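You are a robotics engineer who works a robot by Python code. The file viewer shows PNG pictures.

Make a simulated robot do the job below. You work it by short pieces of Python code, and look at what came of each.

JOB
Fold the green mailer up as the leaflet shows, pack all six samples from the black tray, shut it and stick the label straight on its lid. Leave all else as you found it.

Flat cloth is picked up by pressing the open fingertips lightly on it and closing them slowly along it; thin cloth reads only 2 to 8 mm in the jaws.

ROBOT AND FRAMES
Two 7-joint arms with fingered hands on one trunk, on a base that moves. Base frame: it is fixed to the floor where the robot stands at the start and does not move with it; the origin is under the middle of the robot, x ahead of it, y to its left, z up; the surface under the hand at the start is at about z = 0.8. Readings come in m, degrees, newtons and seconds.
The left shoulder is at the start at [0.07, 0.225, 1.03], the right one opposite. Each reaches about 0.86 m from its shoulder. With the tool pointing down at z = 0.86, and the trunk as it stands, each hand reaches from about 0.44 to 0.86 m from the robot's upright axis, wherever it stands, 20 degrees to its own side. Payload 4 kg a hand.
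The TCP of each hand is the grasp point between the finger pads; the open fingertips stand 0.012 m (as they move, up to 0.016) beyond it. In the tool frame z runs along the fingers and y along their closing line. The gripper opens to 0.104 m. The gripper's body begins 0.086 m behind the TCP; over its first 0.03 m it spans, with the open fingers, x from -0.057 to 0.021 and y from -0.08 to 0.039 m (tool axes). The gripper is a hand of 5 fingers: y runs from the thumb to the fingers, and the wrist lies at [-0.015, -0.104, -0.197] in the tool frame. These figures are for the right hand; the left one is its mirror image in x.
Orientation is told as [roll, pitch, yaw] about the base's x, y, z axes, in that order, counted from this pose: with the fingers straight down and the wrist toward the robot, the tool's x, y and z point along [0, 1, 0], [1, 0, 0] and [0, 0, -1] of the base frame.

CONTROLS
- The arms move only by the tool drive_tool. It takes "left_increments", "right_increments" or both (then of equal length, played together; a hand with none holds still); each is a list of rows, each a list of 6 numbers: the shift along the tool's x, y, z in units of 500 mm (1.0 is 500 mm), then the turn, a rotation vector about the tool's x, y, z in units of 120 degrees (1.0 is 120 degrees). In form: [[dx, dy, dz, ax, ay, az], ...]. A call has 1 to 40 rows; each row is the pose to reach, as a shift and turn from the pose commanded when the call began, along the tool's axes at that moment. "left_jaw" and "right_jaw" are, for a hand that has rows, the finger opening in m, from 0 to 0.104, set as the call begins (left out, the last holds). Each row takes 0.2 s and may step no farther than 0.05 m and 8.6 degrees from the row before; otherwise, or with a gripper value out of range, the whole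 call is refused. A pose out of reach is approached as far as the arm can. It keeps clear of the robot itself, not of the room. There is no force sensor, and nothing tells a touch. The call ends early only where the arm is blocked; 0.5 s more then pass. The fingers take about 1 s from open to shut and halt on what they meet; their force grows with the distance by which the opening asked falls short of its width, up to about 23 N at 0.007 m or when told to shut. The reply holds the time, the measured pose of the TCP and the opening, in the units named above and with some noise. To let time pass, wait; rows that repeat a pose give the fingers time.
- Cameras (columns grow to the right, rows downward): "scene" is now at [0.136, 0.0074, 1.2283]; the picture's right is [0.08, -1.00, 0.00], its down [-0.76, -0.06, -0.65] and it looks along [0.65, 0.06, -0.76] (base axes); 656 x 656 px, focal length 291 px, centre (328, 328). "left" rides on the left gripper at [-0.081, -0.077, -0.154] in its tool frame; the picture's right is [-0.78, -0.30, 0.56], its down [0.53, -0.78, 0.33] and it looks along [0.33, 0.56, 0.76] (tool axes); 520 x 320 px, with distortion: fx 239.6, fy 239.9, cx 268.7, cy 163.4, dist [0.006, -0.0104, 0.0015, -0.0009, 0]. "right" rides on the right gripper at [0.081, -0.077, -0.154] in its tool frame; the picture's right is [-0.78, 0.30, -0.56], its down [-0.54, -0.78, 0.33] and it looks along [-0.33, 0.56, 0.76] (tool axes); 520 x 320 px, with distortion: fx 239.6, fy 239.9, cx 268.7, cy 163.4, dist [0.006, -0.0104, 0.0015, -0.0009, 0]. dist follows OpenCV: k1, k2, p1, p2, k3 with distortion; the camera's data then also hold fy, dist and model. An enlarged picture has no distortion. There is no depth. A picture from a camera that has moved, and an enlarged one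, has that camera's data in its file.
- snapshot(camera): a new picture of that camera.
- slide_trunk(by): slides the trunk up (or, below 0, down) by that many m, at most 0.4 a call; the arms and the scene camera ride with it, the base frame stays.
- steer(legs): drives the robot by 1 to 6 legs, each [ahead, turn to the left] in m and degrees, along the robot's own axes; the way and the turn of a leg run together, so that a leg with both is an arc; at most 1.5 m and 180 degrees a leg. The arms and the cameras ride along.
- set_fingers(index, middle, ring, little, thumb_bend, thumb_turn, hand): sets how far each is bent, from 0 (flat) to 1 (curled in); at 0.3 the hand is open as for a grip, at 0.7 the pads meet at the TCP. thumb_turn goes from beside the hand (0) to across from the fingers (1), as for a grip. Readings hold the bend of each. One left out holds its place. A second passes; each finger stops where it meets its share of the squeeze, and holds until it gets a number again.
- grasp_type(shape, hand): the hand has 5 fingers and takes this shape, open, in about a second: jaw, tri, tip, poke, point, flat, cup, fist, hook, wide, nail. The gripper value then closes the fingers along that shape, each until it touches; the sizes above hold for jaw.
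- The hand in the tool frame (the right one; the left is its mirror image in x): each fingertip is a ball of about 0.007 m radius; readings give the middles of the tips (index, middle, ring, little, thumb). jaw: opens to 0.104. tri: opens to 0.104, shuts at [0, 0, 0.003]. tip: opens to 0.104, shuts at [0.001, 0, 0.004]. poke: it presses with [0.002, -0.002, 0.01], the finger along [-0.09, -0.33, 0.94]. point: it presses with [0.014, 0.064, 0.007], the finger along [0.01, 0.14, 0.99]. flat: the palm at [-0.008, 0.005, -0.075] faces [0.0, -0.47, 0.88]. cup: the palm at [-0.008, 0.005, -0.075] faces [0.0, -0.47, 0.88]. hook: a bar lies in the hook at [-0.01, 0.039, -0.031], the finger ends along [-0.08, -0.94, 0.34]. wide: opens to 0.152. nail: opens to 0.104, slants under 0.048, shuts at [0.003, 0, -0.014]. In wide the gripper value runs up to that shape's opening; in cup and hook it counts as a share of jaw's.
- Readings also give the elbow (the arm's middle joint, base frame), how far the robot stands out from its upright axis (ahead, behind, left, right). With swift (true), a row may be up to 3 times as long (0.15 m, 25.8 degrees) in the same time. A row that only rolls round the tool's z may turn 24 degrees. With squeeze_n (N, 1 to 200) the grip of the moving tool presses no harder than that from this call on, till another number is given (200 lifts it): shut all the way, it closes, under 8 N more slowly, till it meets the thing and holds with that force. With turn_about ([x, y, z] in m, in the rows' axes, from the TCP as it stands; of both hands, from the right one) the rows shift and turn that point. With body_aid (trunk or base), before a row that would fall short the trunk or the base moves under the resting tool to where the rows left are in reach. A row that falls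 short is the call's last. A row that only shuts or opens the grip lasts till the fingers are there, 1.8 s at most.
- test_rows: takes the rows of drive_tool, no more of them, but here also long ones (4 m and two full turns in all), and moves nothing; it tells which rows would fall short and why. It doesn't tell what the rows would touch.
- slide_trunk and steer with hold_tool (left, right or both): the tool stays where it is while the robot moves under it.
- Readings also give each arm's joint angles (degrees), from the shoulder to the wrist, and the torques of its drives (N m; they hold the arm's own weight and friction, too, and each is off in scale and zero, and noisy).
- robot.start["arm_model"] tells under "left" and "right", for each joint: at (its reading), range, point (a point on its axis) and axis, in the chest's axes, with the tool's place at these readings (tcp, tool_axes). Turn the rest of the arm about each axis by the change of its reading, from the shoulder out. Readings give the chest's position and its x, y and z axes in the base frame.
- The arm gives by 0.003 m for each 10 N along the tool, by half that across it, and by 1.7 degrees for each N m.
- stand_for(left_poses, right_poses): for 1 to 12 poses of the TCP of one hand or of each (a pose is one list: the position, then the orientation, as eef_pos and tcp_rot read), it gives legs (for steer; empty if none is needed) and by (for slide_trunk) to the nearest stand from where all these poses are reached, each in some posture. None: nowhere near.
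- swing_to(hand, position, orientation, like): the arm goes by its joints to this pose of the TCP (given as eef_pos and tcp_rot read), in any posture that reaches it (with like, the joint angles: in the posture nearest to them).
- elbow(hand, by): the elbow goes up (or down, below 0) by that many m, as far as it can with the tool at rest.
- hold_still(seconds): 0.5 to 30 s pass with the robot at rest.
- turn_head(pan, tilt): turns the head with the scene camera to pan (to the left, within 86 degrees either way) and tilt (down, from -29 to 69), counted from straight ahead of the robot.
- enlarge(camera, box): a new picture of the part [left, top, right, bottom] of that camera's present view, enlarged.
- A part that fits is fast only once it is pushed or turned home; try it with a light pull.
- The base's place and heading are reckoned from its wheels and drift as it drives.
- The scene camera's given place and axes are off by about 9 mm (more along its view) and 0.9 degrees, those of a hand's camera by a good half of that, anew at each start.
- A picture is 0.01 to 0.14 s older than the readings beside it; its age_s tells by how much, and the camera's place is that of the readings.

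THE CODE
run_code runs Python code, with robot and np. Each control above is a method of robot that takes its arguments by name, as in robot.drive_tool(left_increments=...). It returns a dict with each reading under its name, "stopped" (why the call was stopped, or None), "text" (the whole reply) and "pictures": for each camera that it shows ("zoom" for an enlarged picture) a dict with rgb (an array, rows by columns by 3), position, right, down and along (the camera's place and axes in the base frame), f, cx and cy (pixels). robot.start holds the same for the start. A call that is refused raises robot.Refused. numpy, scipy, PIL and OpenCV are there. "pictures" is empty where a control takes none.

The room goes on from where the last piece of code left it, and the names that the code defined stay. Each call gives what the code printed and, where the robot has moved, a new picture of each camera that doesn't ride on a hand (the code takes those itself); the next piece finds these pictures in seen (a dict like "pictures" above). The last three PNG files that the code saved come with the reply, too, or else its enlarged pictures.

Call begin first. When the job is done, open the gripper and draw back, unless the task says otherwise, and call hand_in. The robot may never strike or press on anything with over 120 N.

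Request:
begin()

```text
The code runs in /workdir/runs/start0.
time_s: 0.0
left_eef_pos: [0.5128, 0.2224, 1.0133]
left_tcp_rot: [0.0, 0.1, -0.1]
left_gripper_width: 0.1036
left_shape: jaw
left_bend: [0.3, 0.3, 0.3, 0.3, 0.3, 0.97]
left_fingertips: [[-0.0057, 0.0583, 0.0032], [0.0108, 0.0585, 0.0038], [0.028, 0.0601, -0.0003], [0.0428, 0.0573, -0.019], [0.0001, -0.0587, 0.002]]
left_joint angles: [77.4, 42.3, -36.5, 113.8, 61.7, -115.2, 48.1]
left_joint torques: [14.77, 0.81, 3.13, 0.07, -0.62, 0.55, 0.03]
left_elbow: [0.3205, 0.4373, 0.9901]
right_eef_pos: [0.5893, -0.2001, 0.934]
right_tcp_rot: [0.0, 0.0, 0.0]
right_gripper_width: 0.1035
right_shape: jaw
right_bend: [0.3, 0.3, 0.3, 0.3, 0.3, 0.97]
right_fingertips: [[0.0054, 0.0579, 0.0026], [-0.0113, 0.0591, 0.0042], [-0.0282, 0.0592, 0.0002], [-0.0428, 0.0567, -0.0193], [0.0, -0.0584, 0.0029]]
right_joint angles: [58.0, 20.4, -20.4, 103.7, 28.4, -115.1, 26.1]
right_joint torques: [16.43, 1.86, 3.17, 2.49, -0.26, 0.76, -0.07]
right_elbow: [0.341, -0.332, 0.8806]
trunk travel left (down, up): [-0.525, 0.415]
robot x, y, heading: [0.001, -0.0013, 0.1]
stands out: [0.665, 0.27, 0.518, 0.405]
chest position: [0.0002, -0.0001, 1.0288]
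chest axes: [[1.0, 0.0, -0.0002], [0.0, 1.0, 0.0], [0.0002, 0.0, 1.0]]
head pan, tilt: [4.9, 49.3]
at 0 s; pictures: scene
```

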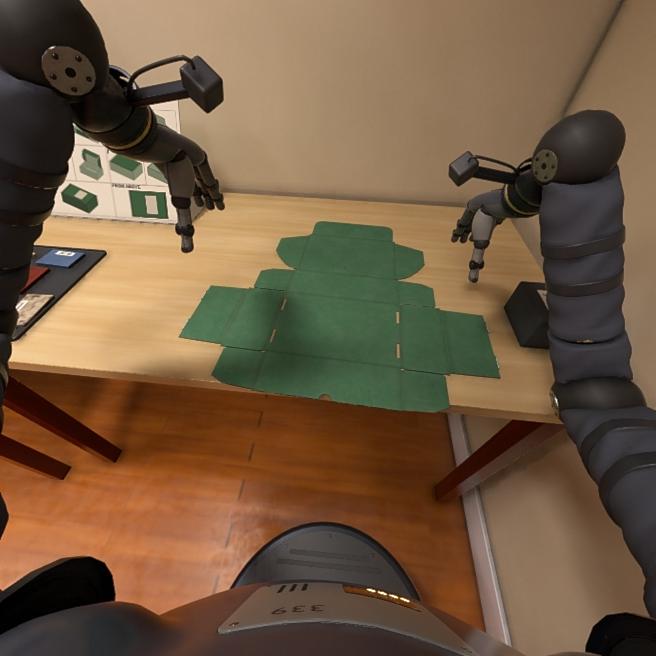

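```python
print(robot.start.keys())
print(robot.start['arm_model'])
from PIL import Image
import cv2, os
def save(p,name):
    Image.fromarray(p['rgb']).save(name)
r=robot.snapshot(camera='left'); save(r['pictures']['left'],'l.png')
r=robot.snapshot(camera='right'); save(r['pictures']['right'],'r.png')
print({k:v for k,v in r['pictures']['right'].items() if k!='rgb'})
r=robot.enlarge(camera='scene',box=[40,90,210,260]); save(r['pictures']['zoom'],'z.png')
print({k:v for k,v in r['pictures']['zoom'].items() if k!='rgb'}, r['pictures']['zoom']['rgb'].shape)
print(r['text'])
```

```text
dict_keys(['stopped', 'text', 'time_s', 'left_eef_pos', 'left_tcp_rot', 'left_gripper_width', 'left_shape', 'left_bend', 'left_fingertips', 'left_joint angles', 'left_joint torques', 'left_elbow', 'right_eef_pos', 'right_tcp_rot', 'right_gripper_width', 'right_shape', 'right_bend', 'right_fingertips', 'right_joint angles', 'right_joint torques', 'right_elbow', 'trunk travel left (down, up)', 'robot x, y, heading', 'stands out', 'chest position', 'chest axes', 'head pan, tilt', 'pictures', 'arm_model'])
{'left': {'at': [77.35, 42.25, -36.47, 113.79, 61.71, -115.17, 48.11], 'range': [[-66.0, 170.0], [-23.0, 147.0], [-147.0, 147.0], [2.0, 144.0], [-164.0, 164.0], [-115.0, 115.0], [-172.0, 172.0]], 'point': [[0.0698, 0.155, 0.0001], [0.0698, 0.225, 0.0001], [0.1413, 0.2915, -0.0159], [0.3195, 0.438, -0.0394], [0.3597, 0.38, 0.033], [0.4075, 0.2379, 0.1813], [0.4406, 0.2379, 0.1374]], 'axis': [[0.0, -1.0, 0.0], [0.2188, 0.0, 0.9758], [-0.7223, -0.6724, 0.1619], [0.3976, -0.5952, -0.6983], [-0.2265, 0.6738, -0.7033], [-0.5945, -0.6676, -0.4482], [-0.602, 0.0, 0.7985]], 'slides': [False, False, False, False, False, False, False], 'tcp': [0.512, 0.2229, -0.0159], 'tool_axes': [[0.0, 1.0, 0.0001], [1.0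, 0.0, 0.0002], [0.0002, 0.0001, -1.0]]}, 'right': {'at': [58.03, 20.44, -20.35, 103.69, 28.38, -115.07, 26.14], 'range': [[-66.0, 170.0], [-23.0, 147.0], [-147.0, 147.0], [2.0, 144.0], [-164.0, 164.0], [-115.0, 115.0], [-172.0, 172.0]], 'point': [[0.0698, -0.155, 0.0001], [0.0698, -0.225, 0.0001], [0.1485, -0.2596, -0.049], [0.3441, -0.3338, -0.149], [0.4015, -0.2994, -0.0731], [0.4846, -0.2152, 0.1014], [0.5177, -0.2152, 0.0575]], 'axis': [[0.0, -1.0, 0.0], [-0.5294, 0.0, -0.8484], [0.795, -0.3492, -0.4961], [-0.0936, -0.8786, 0.4684], [0.3942, 0.3993, 0.8278], [0.3521, -0.8976, 0.2653], [0.602, 0.0002, -0.7985]], 'slides': [False, False, False, False, False, False, False], 'tcp': [0.5891, -0.2002, -0.0958], 'tool_axes': [[-0.0004, 1.0, -0.0001], [1.0, 0.0004, 0.0002], [0.0002, -0.0001, -1.0]]}}
{'position': array([ 0.5131, -0.1185,  1.0881]), 'right': array([ 0.2958, -0.7763,  0.5567]), 'down': array([-0.7767, -0.5347, -0.333 ]), 'along': array([ 0.5561, -0.3338, -0.7611]), 'f': 239.6, 'cx': 268.7, 'cy': 163.4, 'fy': 239.9, 'dist': array([ 0.006 , -0.0104,  0.0015, -0.0009,  0.    ]), 'model': 'radial', 'age_s': 0.02}
{'position': array([0.136 , 0.0074, 1.2283]), 'right': array([ 0.0849, -0.9964,  0.    ]), 'down': array([-0.7552, -0.0643, -0.6523]), 'along': array([ 0.6499,  0.0553, -0.758 ]), 'f': 1121.7, 'cx': 1111.3, 'cy': 918.4, 'age_s': 0.013} (656, 656, 3)
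3.86 times; it has an f, cx and cy of its own
at 0 s; pictures: l.png, r.png, z.png
```

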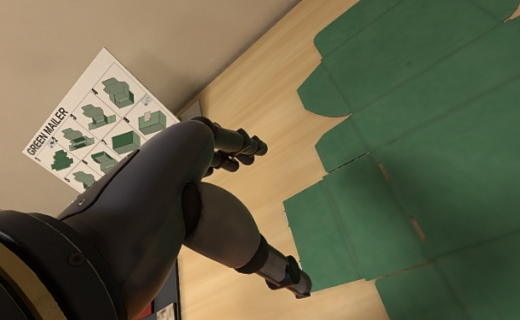

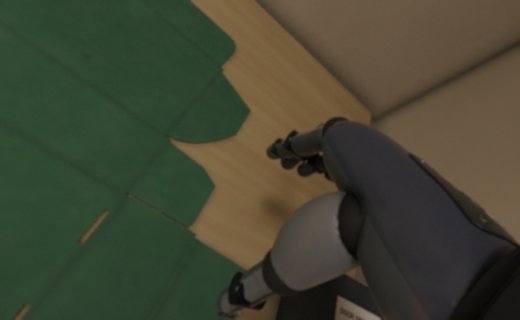

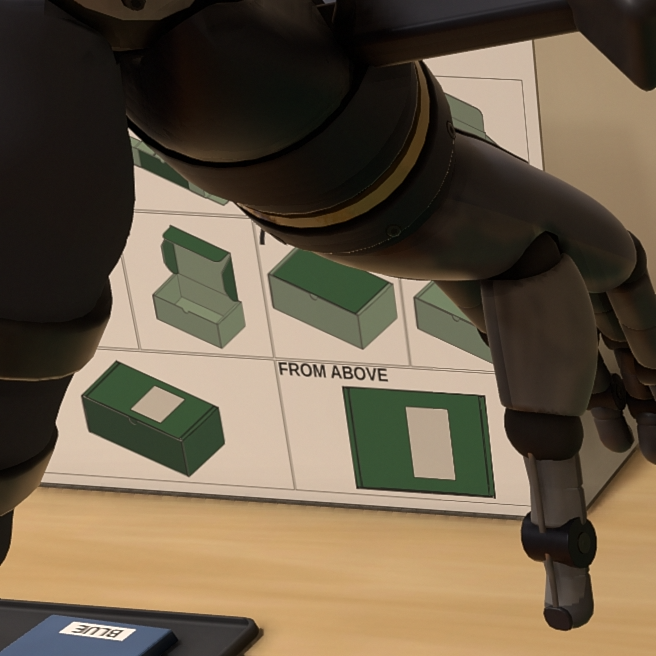

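```python
from scipy.spatial.transform import Rotation as Rot, Slerp
np.set_printoptions(precision=4,suppress=True,linewidth=160)
R0=np.array([[0,1,0],[1,0,0],[0,0,-1.]]).T
def rpy2R(rpy): return Rot.from_euler('xyz',rpy,degrees=True).as_matrix()@R0
def R2rpy(R): return Rot.from_matrix(R@R0.T).as_euler('xyz',degrees=True)
S={'last':robot.start}
CMD={}
def meas(h,r=None):
    r=r or S['last']
    return np.array(r[h+'_eef_pos'],float), rpy2R(r[h+'_tcp_rot'])
def sync(h=None):
    for k in ([h] if h else ['left','right']): CMD[k]=meas(k)
sync()
def upd(r):
    if 'left_eef_pos' in r: S['last']=r
    return r
def interp(p0,Ra,wps,step=0.03,ang=7.5):
    out=[]
    for (p1,Rb) in wps:
        p1=np.array(p1,float)
        rv=Rot.from_matrix(Rb@Ra.T).as_rotvec()
        n=max(1,int(np.ceil(max(np.linalg.norm(p1-p0)/step,np.degrees(np.linalg.norm(rv))/ang)-1e-9)))
        for i in range(1,n+1):
            t=i/n
            out.append((p0+(p1-p0)*t,Rot.from_rotvec(rv*t).as_matrix()@Ra))
        p0,Ra=p1,Rb
    return out
def torows(h,poses):
    p0,Ra=CMD[h]
    return [list(map(float,np.r_[Ra.T@(p-p0)/0.5, np.degrees(Rot.from_matrix(Ra.T@R).as_rotvec())/120])) for p,R in poses]
def fixwp(h,wps):
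    out=[];Rl=CMD[h][1]
    for w in wps:
        if isinstance(w,tuple) and len(w)==2:
            p,R=w
            if R is None: R=Rl
            R=np.array(R,float)
            if R.shape==(3,): R=rpy2R(R)
        else: p,R=w,Rl
        out.append((np.array(p,float),R)); Rl=R
    return out
def status(hs=('left','right')):
    r=S['last']
    for h in hs:
        p,R=meas(h)
        print(h,'pos',p,'rpy',np.array(r[h+'_tcp_rot']),'err mm',np.round((p-CMD[h][0])*1000,1),'deg',round(np.degrees(Rot.from_matrix(R@CMD[h][1].T).magnitude()),1),'w',r[h+'_gripper_width'],'q',r[h+'_joint angles'])
def move(left=None,right=None,step=0.03,ang=7.5,lj=None,rj=None,quiet=False,**kw):
    P={}
    for h,w in (('left',left),('right',right)):
        if w is not None: P[h]=interp(*CMD[h],fixwp(h,w),step,ang)
    n=max(len(v) for v in P.values())
    for h in P: P[h]+= [P[h][-1]]*(n-len(P[h]))
    ok=True
    for i in range(0,n,40):
        a=dict(kw)
        for h in P: a[h+'_increments']=torows(h,P[h][i:i+40])
        if lj is not None and 'left' in P and i==0: a['left_jaw']=lj
        if rj is not None and 'right' in P and i==0: a['right_jaw']=rj
        r=upd(robot.drive_tool(**a))
        for h in P: CMD[h]=P[h][i:i+40][-1]
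        if r['stopped']:
            print('STOPPED:',r['stopped']); ok=False
            if not quiet: status(list(P))
            for h in P: sync(h)
            return False
    if not quiet: status(list(P))
    return ok
def test(h,wps,step=0.05,ang=8.5):
    P=interp(*CMD[h],fixwp(h,wps),step,ang)
    if len(P)>40: P=[P[i] for i in np.linspace(0,len(P)-1,40).astype(int)]
    r=robot.test_rows(**{h+'_increments':torows(h,P)})
    return r['text']
def snap(c,name=None):
    p=robot.snapshot(camera=c)['pictures'][c]
    if name: save(p,name)
    return p
def zoom(c,box,name=None):
    p=robot.enlarge(camera=c,box=[int(b) for b in box])['pictures']['zoom']
    if name: save(p,name)
    return p
print(test('left',[([0.35,0.55,1.0],[0,0,40])]))
r=robot.drive_tool(left_increments=[[0,0,0,0,0,0]]); print(r['text']); print(r['pictures'].keys())
```

```text
every row is in reach
left fingertips at the last pose, as now bent (base frame): [[0.397, 0.583, 0.997], [0.387, 0.597, 0.996], [0.377, 0.61, 1.0], [0.365, 0.62, 1.019], [0.304, 0.512, 0.998]]
time_s: 0.3
left_eef_pos: [0.5129, 0.2225, 1.0133]
left_tcp_rot: [0.0, 0.1, -0.1]
left_gripper_width: 0.1036
left_shape: jaw
left_bend: [0.3, 0.3, 0.3, 0.3, 0.3, 0.97]
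left_fingertips: [[-0.0057, 0.0583, 0.0032], [0.0108, 0.0585, 0.0038], [0.028, 0.0601, -0.0003], [0.0428, 0.0573, -0.019], [0.0001, -0.0587, 0.002]]
left_joint angles: [77.4, 42.2, -36.5, 113.8, 61.7, -115.2, 48.1]
left_joint torques: [14.74, 0.56, 3.89, -0.32, -0.55, 0.55, 0.06]
left_elbow: [0.3205, 0.4373, 0.9901]
right_eef_pos: [0.5893, -0.2001, 0.9341]
right_tcp_rot: [0.0, 0.0, 0.0]
right_gripper_width: 0.1035
right_shape: jaw
right_bend: [0.3, 0.3, 0.3, 0.3, 0.3, 0.97]
right_fingertips: [[0.0054, 0.0579, 0.0026], [-0.0113, 0.0591, 0.0042], [-0.0282, 0.0592, 0.0002], [-0.0428, 0.0567, -0.0193], [0.0, -0.0584, 0.0029]]
right_joint angles: [58.0, 20.4, -20.3, 103.7, 28.4, -115.1, 26.1]
right_joint torques: [16.5, 1.58, 3.15, 2.77, -0.26, 0.76, -0.04]
right_elbow: [0.341, -0.332, 0.8806]
left joints allow a turn about the tool's z of: [160.0, -140.0]
trunk travel left (down, up): [-0.525, 0.415]
robot x, y, heading: [0.001, -0.0013, 0.1]
stands out: [0.665, 0.27, 0.518, 0.405]
chest position: [0.0002, -0.0001, 1.0288]
chest axes: [[1.0, 0.0, -0.0002], [0.0, 1.0, 0.0], [0.0002, 0.0, 1.0]]
head pan, tilt: [4.9, 49.3]
dict_keys([])
at 0 s; pictures: scene
```

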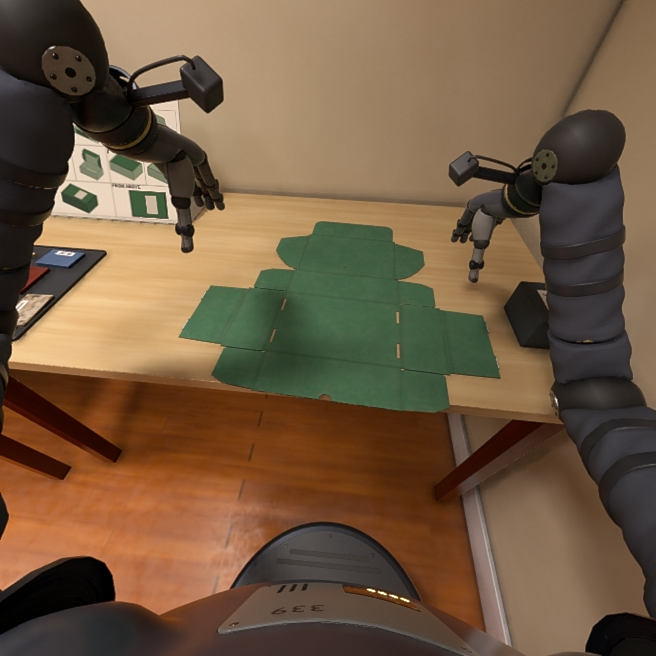

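```python
move(left=[([0.35,0.60,1.0],[0,-20,50])])
r=upd(robot.turn_head(pan=35,tilt=35))
save(r['pictures']['scene'],'s.png')
```

```text
left pos [0.3503 0.5996 0.9994] rpy [ -0.2 -20.   50.1] err mm [ 0.3 -0.4 -0.6] deg 0.2 w 0.1036 q [77.8, 118.5, -58.7, 126.3, 57.3, -74.1, 62.9]
Traceback (most recent call last):
  File "code3", line 4, in <module>
    save(r['pictures']['scene'],'s.png')
         ~~~~~~~~~~~~~^^^^^^^^^
KeyError: 'scene'
at 5 s; pictures: scene
```

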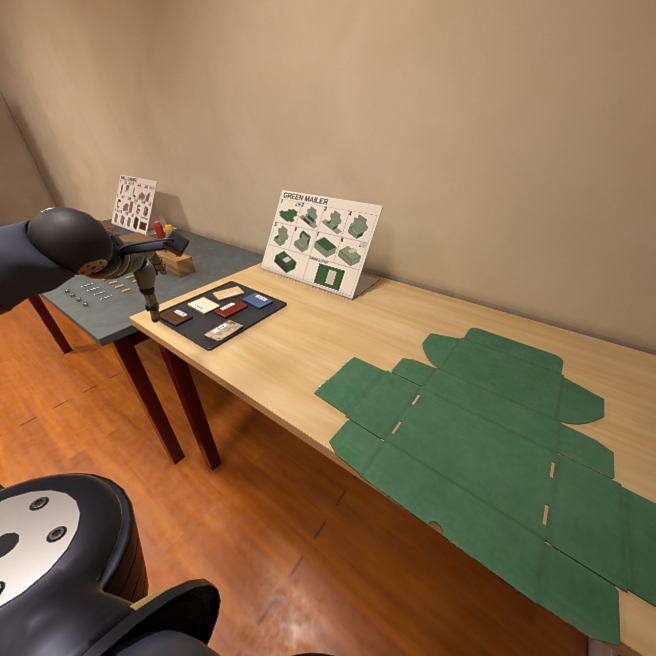

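```python
zoom('scene',[255,175,390,310],'a.png')
zoom('scene',[150,240,295,385],'b.png')
zoom('scene',[270,185,340,255],'c.png')
```

```text
at 5 s; pictures: a.png, b.png, c.png
```

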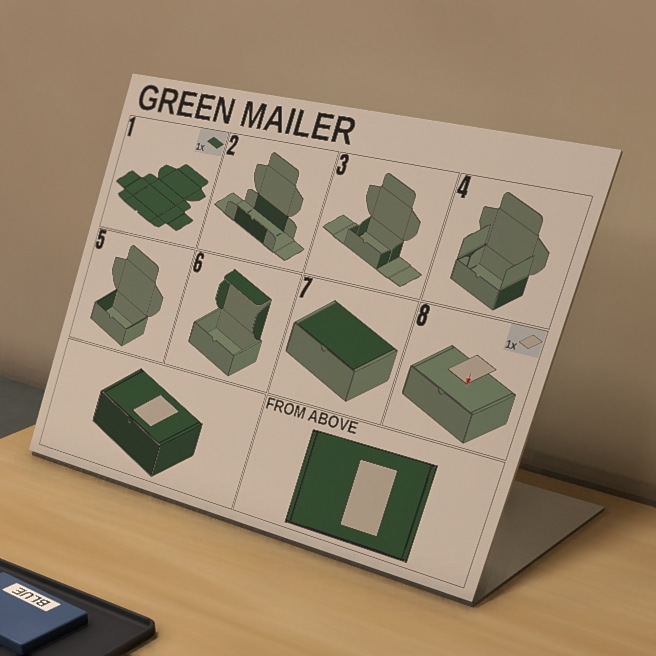

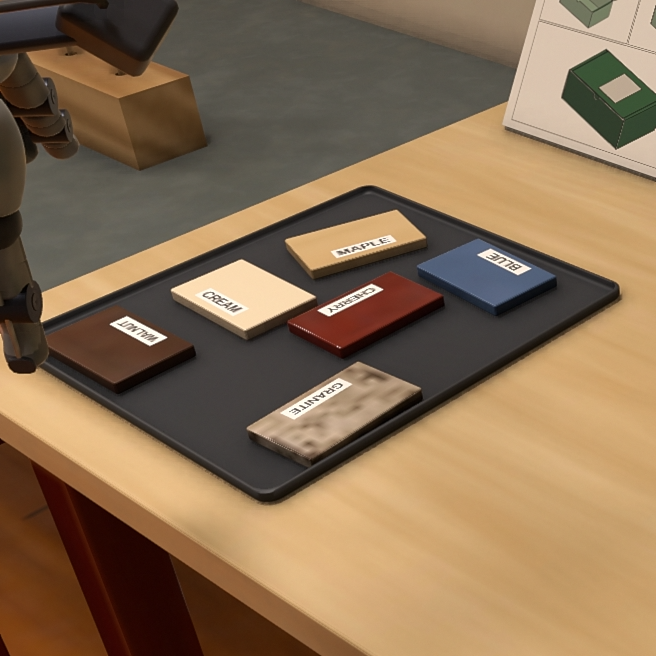

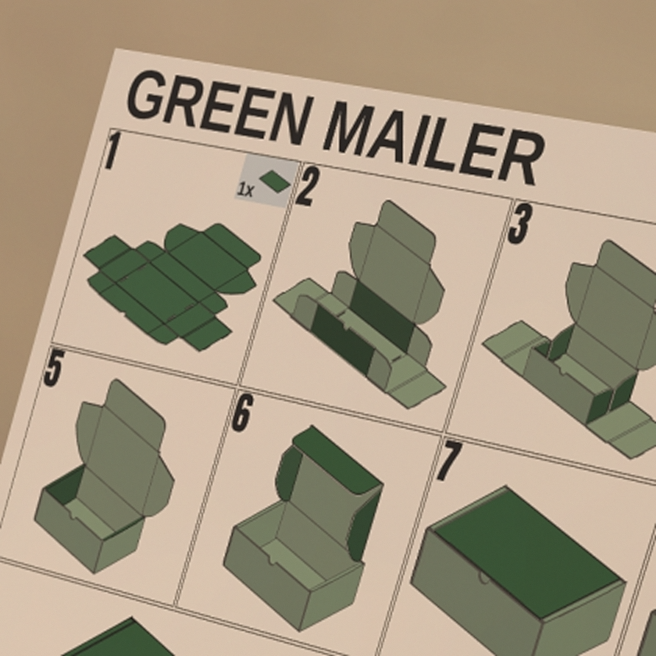

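```python
zoom('scene',[315,198,385,268],'a.png')
zoom('scene',[268,220,328,280],'b.png')
zoom('scene',[305,232,375,302],'c.png')
```

```text
at 5 s; pictures: a.png, b.png, c.png
```

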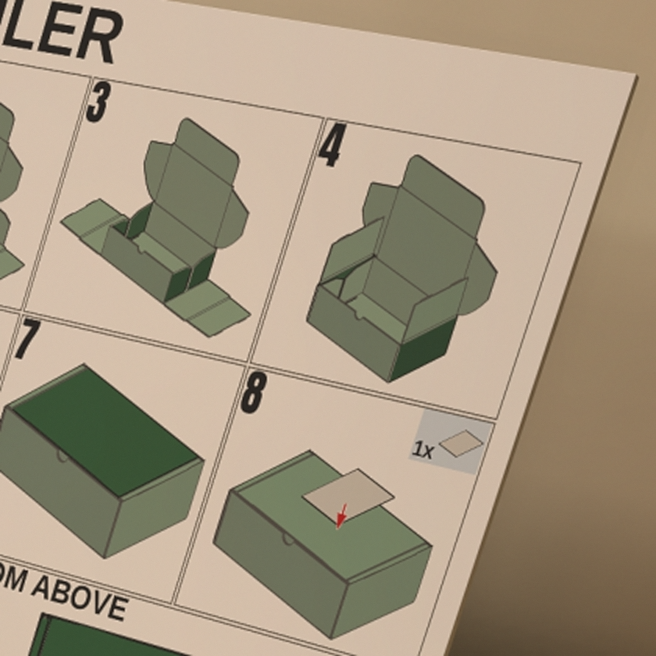

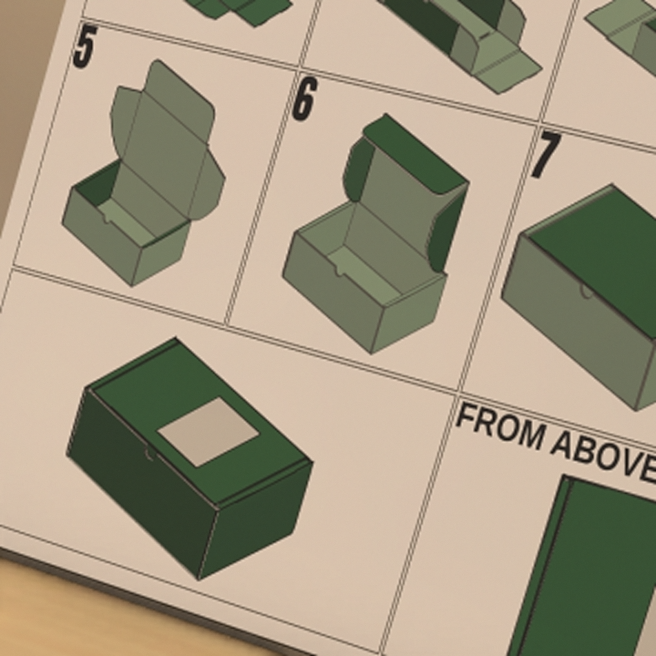

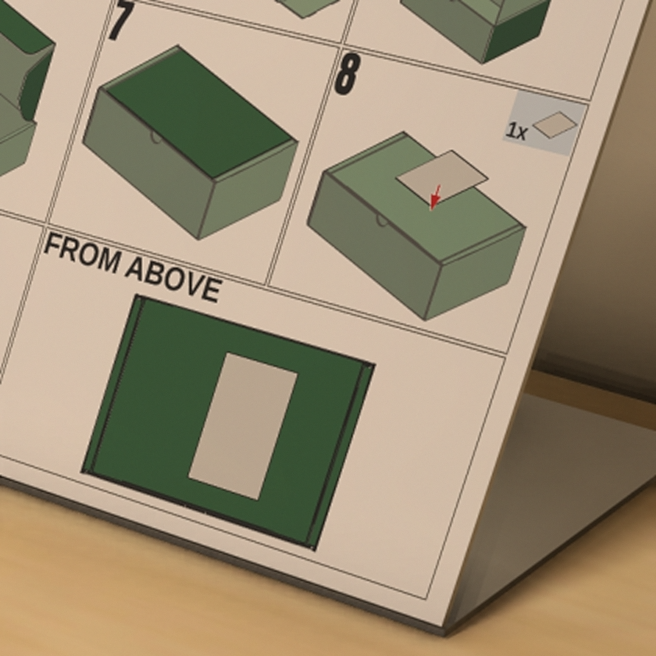

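```python
move(right=[([0.50,-0.30,1.05],[0,-20,-10])])
r=upd(robot.turn_head(pan=-20,tilt=50))
snap('right','r.png')
```

```text
STOPPED: stopped in row 5 (right hand): the arm was blocked; the commanded pose is now the measured one
right pos [ 0.5393 -0.255   0.9997] rpy [ -0.2 -11.4  -5.5] err mm [ 39.3  45.  -50.3] deg 9.7 w 0.1037 q [63.2, 41.5, -25.8, 119.7, 43.1, -111.3, 42.6]
at 8 s; pictures: scene, r.png
```

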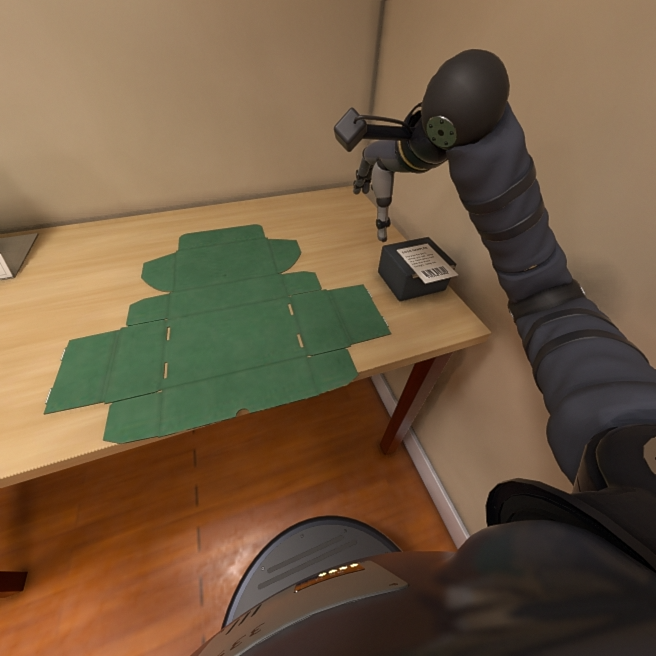

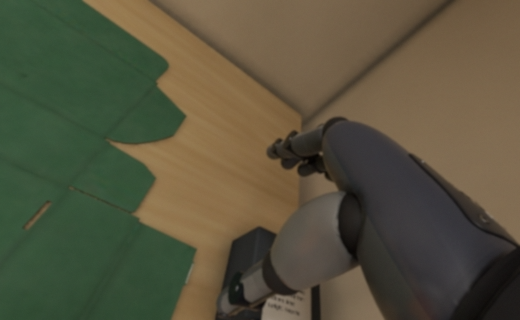

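```python
print(S['last']['text'])
def ray(p,u,v):
    if 'dist' in p and p.get('dist') is not None:
        K=np.array([[p['f'],0,p['cx']],[0,p.get('fy',p['f']),p['cy']],[0,0,1]])
        x,y=cv2.undistortPoints(np.array([[[u,v]]],float),K,np.array(p['dist']))[0,0]
    else: x,y=(u-p['cx'])/p['f'],(v-p['cy'])/p['f']
    d=np.array(p['right'])*x+np.array(p['down'])*y+np.array(p['along'])
    return np.array(p['position']),d/np.linalg.norm(d)
def onz(p,u,v,z=0.8):
    o,d=ray(p,u,v); return o+d*(z-o[2])/d[2]
def proj(p,P):
    P=np.atleast_2d(P)-np.array(p['position'])
    c=np.c_[P@np.array(p['right']),P@np.array(p['down']),P@np.array(p['along'])]
    if 'dist' in p and p.get('dist') is not None:
        K=np.array([[p['f'],0,p['cx']],[0,p.get('fy',p['f']),p['cy']],[0,0,1]])
        return cv2.projectPoints(c,np.zeros(3),np.zeros(3),K,np.array(p['dist']))[0][:,0]
    return np.c_[c[:,0]/c[:,2]*p['f']+p['cx'],c[:,1]/c[:,2]*p['f']+p['cy']]
def tri(obs):
    A=np.zeros((3,3));b=np.zeros(3);L=[]
    for p,u,v in obs:
        o,d=ray(p,u,v);M=np.eye(3)-np.outer(d,d);A+=M;b+=M@o;L.append((o,M))
    X=np.linalg.solve(A,b)
    return X,[round(float(np.linalg.norm(M@(X-o)))*1000,1) for o,M in L]
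p=seen['scene']
for n,uv,z in [('table corner near',(490,334),0.8),('table far',(357,187),0.8),('table edge L',(0,478),0.8),('far edge L',(0,229),0.8),('floor wall',(460,545),0),('floor wall2',(385,410),0)]:
    print(n,onz(p,*uv,z))
zoom('scene',[360,215,470,325],'a.png')
```

```text
time_s: 8.0
left_eef_pos: [0.3503, 0.6011, 1.0003]
left_tcp_rot: [-0.1, -20.0, 50.0]
left_gripper_width: 0.1036
left_shape: jaw
left_bend: [0.3, 0.3, 0.3, 0.3, 0.3, 0.97]
left_fingertips: [[-0.0057, 0.0583, 0.0032], [0.0108, 0.0585, 0.0038], [0.028, 0.0601, -0.0003], [0.0428, 0.0573, -0.019], [0.0001, -0.0587, 0.002]]
left_joint angles: [77.7, 118.5, -58.9, 126.4, 57.1, -74.0, 63.0]
left_joint torques: [1.19, 2.82, 5.12, -1.53, -0.92, 0.56, 0.01]
left_elbow: [-0.0649, 0.5207, 1.078]
right_eef_pos: [0.54, -0.2536, 0.9983]
right_tcp_rot: [-0.2, -11.4, -5.5]
right_gripper_width: 0.1037
right_shape: jaw
right_bend: [0.3, 0.3, 0.3, 0.3, 0.3, 0.97]
right_fingertips: [[0.0054, 0.0579, 0.0026], [-0.0113, 0.0591, 0.0042], [-0.0282, 0.0592, 0.0002], [-0.0428, 0.0567, -0.0193], [0.0, -0.0584, 0.0029]]
right_joint angles: [63.2, 41.4, -25.9, 119.7, 43.0, -111.3, 42.6]
right_joint torques: [13.92, 2.91, 4.54, 0.43, -0.5, 0.75, -0.05]
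right_elbow: [0.3027, -0.4372, 0.9379]
trunk travel left (down, up): [-0.531, 0.409]
robot x, y, heading: [0.001, -0.0013, 0.1]
stands out: [0.611, 0.27, 0.675, 0.516]
chest position: [-0.0003, -0.0005, 1.0369]
chest axes: [[1.0, 0.0, 0.0], [0.0, 1.0, -0.0003], [0.0, 0.0003, 1.0]]
head pan, tilt: [-20.1, 49.9]
table corner near [ 0.352  -0.4404  0.8   ]
table far [ 1.0092 -0.452   0.8   ]
table edge L [0.3754 0.3556 0.8   ]
far edge L [1.1111 0.5652 0.8   ]
floor wall [ 0.0431 -0.4761  0.    ]
floor wall2 [ 0.5658 -0.4605  0.    ]
at 8 s; pictures: a.png
```

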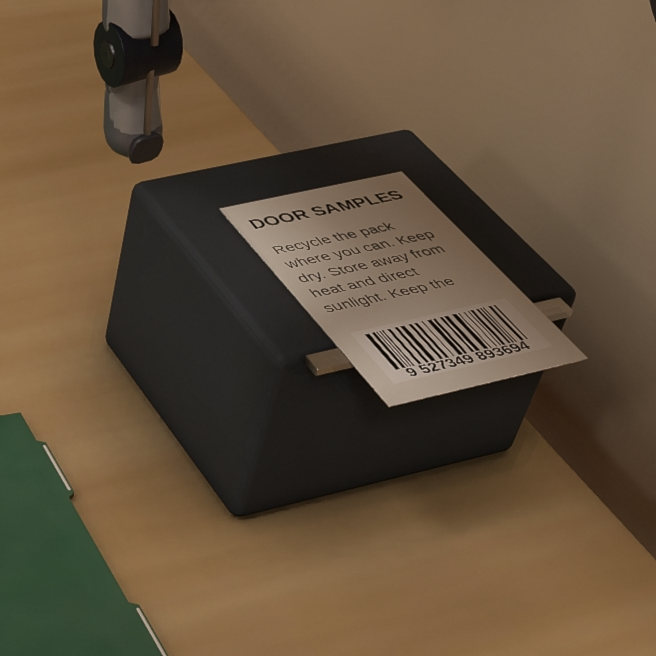

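```python
move(right=[([0.60,-0.22,0.97],[0,-10,0])])
print(S['last']['right_elbow'],S['last']['stands out'])
r=upd(robot.turn_head(pan=3,tilt=48))
P0=snap('scene')
Z1=zoom('scene',[165,280,335,450],'a.png')
Z2=zoom('scene',[335,280,505,450],'b.png')
Z3=zoom('scene',[240,190,440,390],'c.png')
```

```text
STOPPED: stopped in row 2 (right hand): the arm was blocked; the commanded pose is now the measured one
right pos [ 0.5495 -0.246   0.9932] rpy [ -0.5 -11.3  -4.6] err mm [-50.5 -26.   23.2] deg 4.9 w 0.1037 q [64.0, 41.8, -28.9, 118.4, 43.3, -108.6, 43.2]
[0.3043, -0.4379, 0.9439] [0.62, 0.27, 0.676, 0.516]
at 10 s; pictures: scene, a.png, b.png, c.png
```

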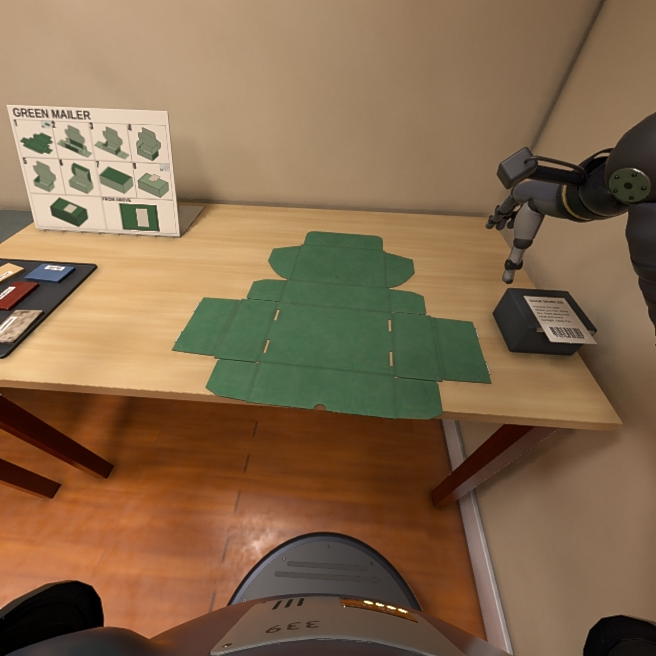

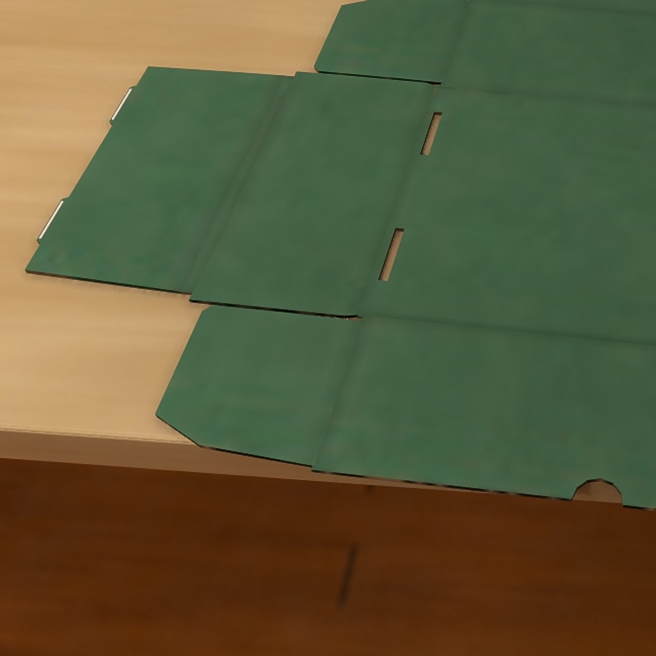

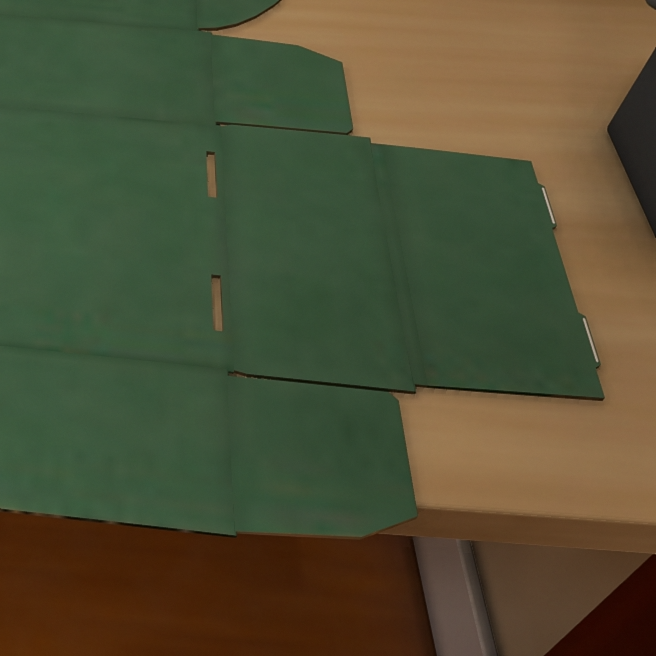

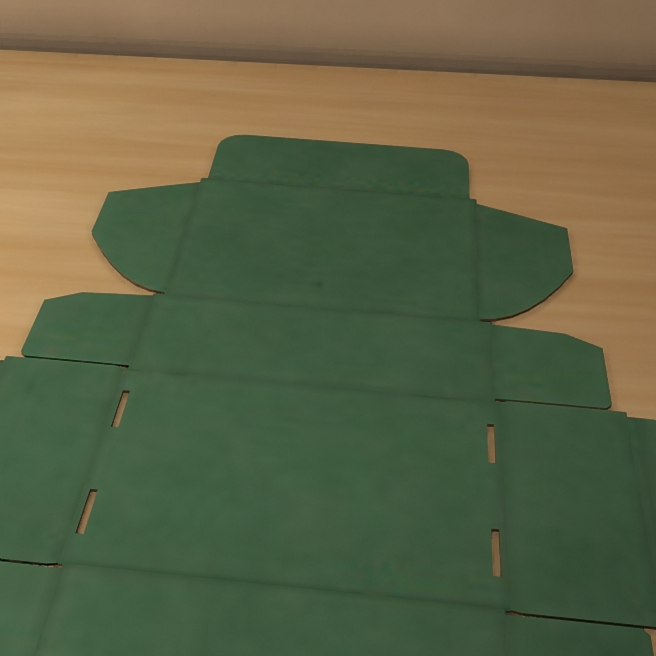

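```python
r=upd(robot.elbow(hand='right',by=-0.06)); print(r['stopped'],r['right_elbow'],r['stands out'],r['right_joint angles'],r['right_eef_pos'],r['right_tcp_rot'])
sync()
pts1={'L inner far tip':(148,67),'L inner near tip':(26,270),'L outer near':(190,299),'L outer far':(296,72),'floor NL':(360,317),'floor FL':(441,84),'slotL far a':(438,113),'slotL far b':(425,154),'slotL near a':(399,229),'slotL near b':(384,280),'front wall top L':(312,469),'ear NL a':(156,413),'ear NL b':(200,445),'ear NL c':(205,308),'notch':(598,480),'ear FL a':(315,69),'ear FL b':(342,5),'tab':(38,241),'tab2':(63,198)}
for k,v in pts1.items(): print(k,onz(Z1,*v,0.802))
pts2={'R inner far tip':(531,161),'R inner near tip':(604,398),'R outer near':(415,391),'R outer far':(370,138),'floor NR':(228,372),'floor FR':(217,123),'slotR far a':(210,152),'slotR far b':(212,196),'slotR near a':(216,276),'slotR near b':(218,330),'front wall top R':(236,534),'ear NR a':(417,516),'ear NR b':(366,536),'ear NR c':(398,398),'ear FR a':(353,131),'ear FR b':(342,62),'table edge':(417,508),'table edge2':(655,521)}
for k,v in pts2.items(): print(k,onz(Z2,*v,0.802))
pts3={'tuck L':(228,136),'tuck R':(460,152),'lid FL':(202,178),'lid FR':(476,199),'lid NL':(163,293),'lid NR':(481,320),'wingL a':(109,192),'wingL b':(92,233),'wingR a':(567,228),'wingR b':(573,272),'back top L':(154,295),'back top R':(493,324),'floor FL':(129,366),'floor FR':(495,400)}
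for k,v in pts3.items(): print(k,onz(Z3,*v,0.802))
```

```text
None [0.3139, -0.4113, 0.9188] [0.621, 0.27, 0.674, 0.488] [60.0, 35.3, -21.2, 118.3, 37.5, -113.2, 36.9] [0.55, -0.2474, 0.9931] [0.1, -11.3, -4.2]
L inner far tip [0.6037 0.3083 0.802 ]
L inner near tip [0.456  0.3178 0.802 ]
L outer near [0.4432 0.2325 0.802 ]
L outer far [0.6043 0.2223 0.802 ]
floor NL [0.4373 0.1493 0.802 ]
floor FL [0.5989 0.1377 0.802 ]
slotL far a [0.5755 0.1355 0.802 ]
slotL far b [0.5441 0.1372 0.802 ]
slotL near a [0.4917 0.1412 0.802 ]
slotL near b [0.4595 0.1423 0.802 ]
front wall top L [0.3585 0.1528 0.802 ]
ear NL a [0.3815 0.228  0.802 ]
ear NL b [0.3671 0.2038 0.802 ]
ear NL c [0.4384 0.2237 0.802 ]
notch [0.3601 0.0312 0.802 ]
ear FL a [0.6074 0.2121 0.802 ]
ear FL b [0.6654 0.2096 0.802 ]
tab [0.4741 0.3193 0.802 ]
tab2 [0.5027 0.318  0.802 ]
R inner far tip [ 0.5615 -0.2687  0.802 ]
R inner near tip [ 0.4159 -0.2608  0.802 ]
R outer near [ 0.4149 -0.1773  0.802 ]
R outer far [ 0.5741 -0.1861  0.802 ]
floor NR [ 0.4204 -0.0946  0.802 ]
floor FR [ 0.5811 -0.1042  0.802 ]
slotR far a [ 0.5587 -0.0985  0.802 ]
slotR far b [ 0.5271 -0.0967  0.802 ]
slotR near a [ 0.475  -0.0941  0.802 ]
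slotR near b [ 0.4432 -0.0921  0.802 ]
front wall top R [ 0.3427 -0.0902  0.802 ]
ear NR a [ 0.3547 -0.1656  0.802 ]
ear NR b [ 0.3448 -0.143   0.802 ]
ear NR c [ 0.4109 -0.169   0.802 ]
ear FR a [ 0.579  -0.1778  0.802 ]
ear FR b [ 0.6354 -0.1811  0.802 ]
table edge [ 0.3582 -0.1664  0.802 ]
table edge2 [ 0.3578 -0.2631  0.802 ]
tuck L [0.8964 0.1    0.802 ]
tuck R [ 0.8816 -0.1009  0.802 ]
lid FL [0.8288 0.1151 0.802 ]
lid FR [ 0.8108 -0.1091  0.802 ]
lid NL [0.6774 0.126  0.802 ]
lid NR [ 0.6601 -0.1009  0.802 ]
wingL a [0.804  0.1881 0.802 ]
wingL b [0.7473 0.1911 0.802 ]
wingR a [ 0.7747 -0.1768  0.802 ]
wingR b [ 0.7189 -0.1734  0.802 ]
back top L [0.6748 0.1321 0.802 ]
back top R [ 0.6563 -0.109   0.802 ]
floor FL [0.5995 0.1377 0.802 ]
floor FR [ 0.5808 -0.1035  0.802 ]
at 11 s; pictures: scene
```

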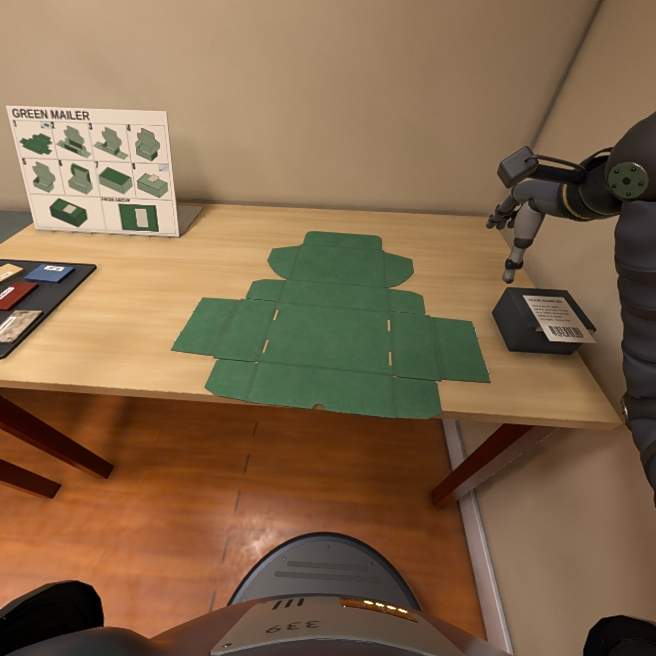

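```python
move(left=[([0.50,0.25,1.0],[0,-15,0])])
r=upd(robot.slide_trunk(by=0.17)); sync(); status(); print(r['right_elbow'],r['left_elbow'],r['stands out'],r['chest position'])
r=upd(robot.turn_head(pan=80,tilt=40)); snap('scene','a.png')
r=upd(robot.turn_head(pan=0,tilt=55))
```

```text
left pos [0.4991 0.2502 1.0014] rpy [  0.1 -15.1   0.2] err mm [-0.9  0.2  1.4] deg 0.3 w 0.1036 q [80.8, 63.8, -50.7, 129.7, 60.4, -91.0, 56.8]
left pos [0.5002 0.2513 1.1703] rpy [  0.1 -15.1   0.2] err mm [0. 0. 0.] deg 0.0 w 0.1036 q [80.6, 63.8, -50.6, 129.8, 60.2, -90.9, 56.8]
right pos [ 0.55   -0.2473  1.1626] rpy [ -0.1 -11.2  -4.2] err mm [0. 0. 0.] deg 0.0 w 0.1037 q [59.8, 35.1, -20.8, 118.4, 37.3, -113.5, 36.5]
[0.3192, -0.4091, 1.0833] [0.2273, 0.5165, 1.1929] [0.621, 0.27, 0.59, 0.486] [0.0002, -0.0003, 1.2053]
at 21 s; pictures: scene, a.png
```

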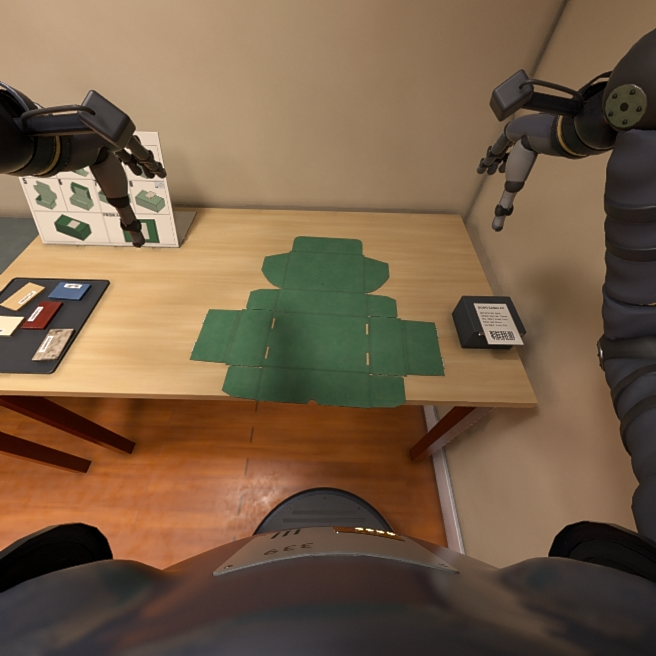

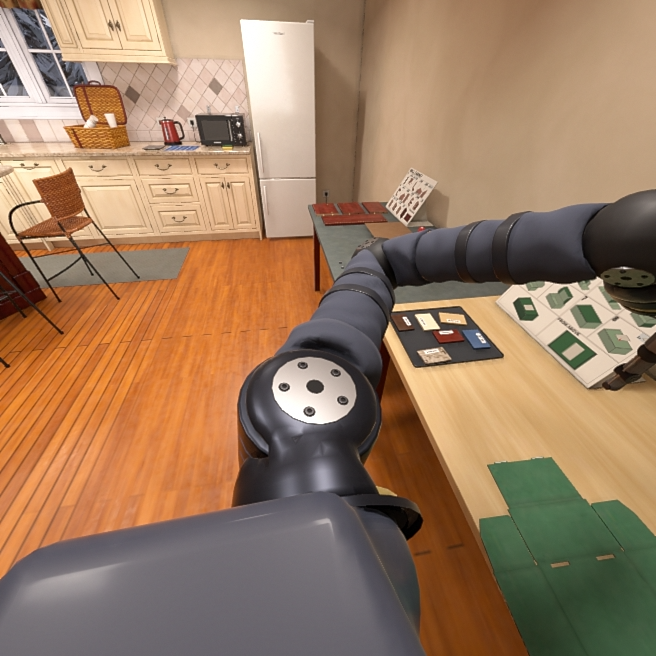

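```python
p=seen['scene']
for n,uv in [('tray NR',(53,373)),('tray FR',(108,281)),('leaflet R',(180,248)),('disp',(463,348)),('edge',(100,394)),('edge',(530,404))]: print(n,onz(p,*uv,0.8))
r=upd(robot.steer(legs=[[-0.15,0],[0,42],[0.195,0],[0,-42]])); sync(); print(r['stopped'],r['robot x, y, heading']); status()
```

```text
tray NR [0.4212 0.6209 0.8   ]
tray FR [0.7067 0.621  0.8   ]
leaflet R [0.8474 0.4592 0.8   ]
disp [ 0.4881 -0.3214  0.8   ]
edge [0.3715 0.4924 0.8   ]
edge [ 0.3504 -0.4265  0.8   ]
None [-0.0103, 0.1347, 0.3]
left pos [0.4909 0.3847 1.1726] rpy [  0.1 -15.1   0.1] err mm [0. 0. 0.] deg 0.0 w 0.1036 q [80.5, 63.9, -50.4, 129.6, 60.6, -90.5, 56.3]
right pos [ 0.5441 -0.1106  1.1636] rpy [ -0.1 -11.1  -4.3] err mm [0. 0. 0.] deg 0.0 w 0.1037 q [60.1, 34.9, -21.1, 118.2, 37.0, -113.9, 36.8]
at 28 s; pictures: scene
```

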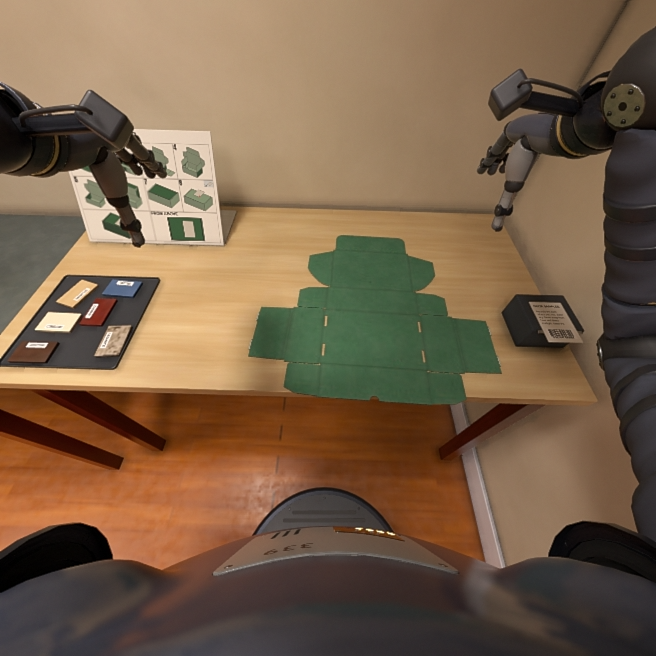

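```python
SL=np.array([[0.560,0.136,0.802],[0.476,0.142,0.802],[0.543,-0.098,0.802],[0.459,-0.093,0.802]])
def camd(p): return {k:v for k,v in p.items() if k!='rgb'}
def findslots(c,SL,dbg=False):
    p=snap(c); uv=proj(p,SL); H,W=p['rgb'].shape[:2]; out=[]
    for i,(u,v) in enumerate(uv):
        d=np.dot(SL[i]-p['position'],p['along'])
        if d<0.05: continue
        s=max(28,p['f']*0.04/d)
        if u<12 or v<12 or u>W-12 or v>H-12: continue
        box=[max(0,u-s),max(0,v-s),min(W,u+s),min(H,v+s)]
        z=zoom(c,box); im=cv2.GaussianBlur(z['rgb'].astype(np.float32),(0,0),1.5)
        ng=(im[...,0]>0.95*im[...,1]).astype(np.uint8)
        n,lab,st,cen=cv2.connectedComponentsWithStats(ng)
        pu=proj(z,SL[i])[0]; best=None
        sc=z['f']/np.dot(SL[i]-z['position'],z['along'])
        for k in range(1,n):
            x,y,w,h,a=st[k]
            if x==0 or y==0 or x+w>=ng.shape[1] or y+h>=ng.shape[0]: continue
            am=a/sc**2*1e6
            if am<40 or am>400: continue
            dd=np.linalg.norm(cen[k]-pu)/sc
            if dd<0.025 and (best is None or dd<best[0]): best=(dd,cen[k],am)
        if best is not None: out.append((c,i,camd(z),best[1]+0.5))
        if dbg: print(i,best)
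    return out
OBS=[]
for pan,tilt in [(0,55),(-35,40),(20,45),(-15,68),(-10,25)]:
    upd(robot.turn_head(pan=pan,tilt=tilt)); robot.hold_still(seconds=0.5)
    o=findslots('scene',SL); OBS+=o; print(pan,tilt,[(i,onz(z,*uv,0.802)[:2]) for c,i,z,uv in o])
upd(robot.turn_head(pan=-10,tilt=55))
for c in ['left','right']:
    o=findslots(c,SL); OBS+=o; print(c,[(i,onz(z,*uv,0.802)[:2]) for c,i,z,uv in o])
```

```text
0 55 [(0, array([0.5595, 0.1414])), (1, array([0.4751, 0.1466])), (2, array([ 0.5428, -0.0924])), (3, array([ 0.4589, -0.0877]))]
-35 40 [(0, array([0.5667, 0.143 ])), (1, array([0.4808, 0.1478])), (2, array([ 0.5505, -0.0938])), (3, array([ 0.4653, -0.0891]))]
20 45 [(0, array([0.5585, 0.1419])), (1, array([0.4744, 0.1467])), (2, array([ 0.5434, -0.0918])), (3, array([ 0.4597, -0.0876]))]
-15 68 [(0, array([0.5605, 0.1405])), (1, array([0.4756, 0.1459])), (2, array([ 0.542 , -0.0938])), (3, array([ 0.4579, -0.0886]))]
-10 25 [(0, array([0.5643, 0.1425])), (1, array([0.479, 0.147])), (2, array([ 0.55  , -0.0936])), (3, array([ 0.4652, -0.0894]))]
left []
right [(2, array([ 0.5435, -0.0972]))]
at 38 s; pictures: scene, 072_zoom.png, 073_zoom.png, 077_zoom.png
```

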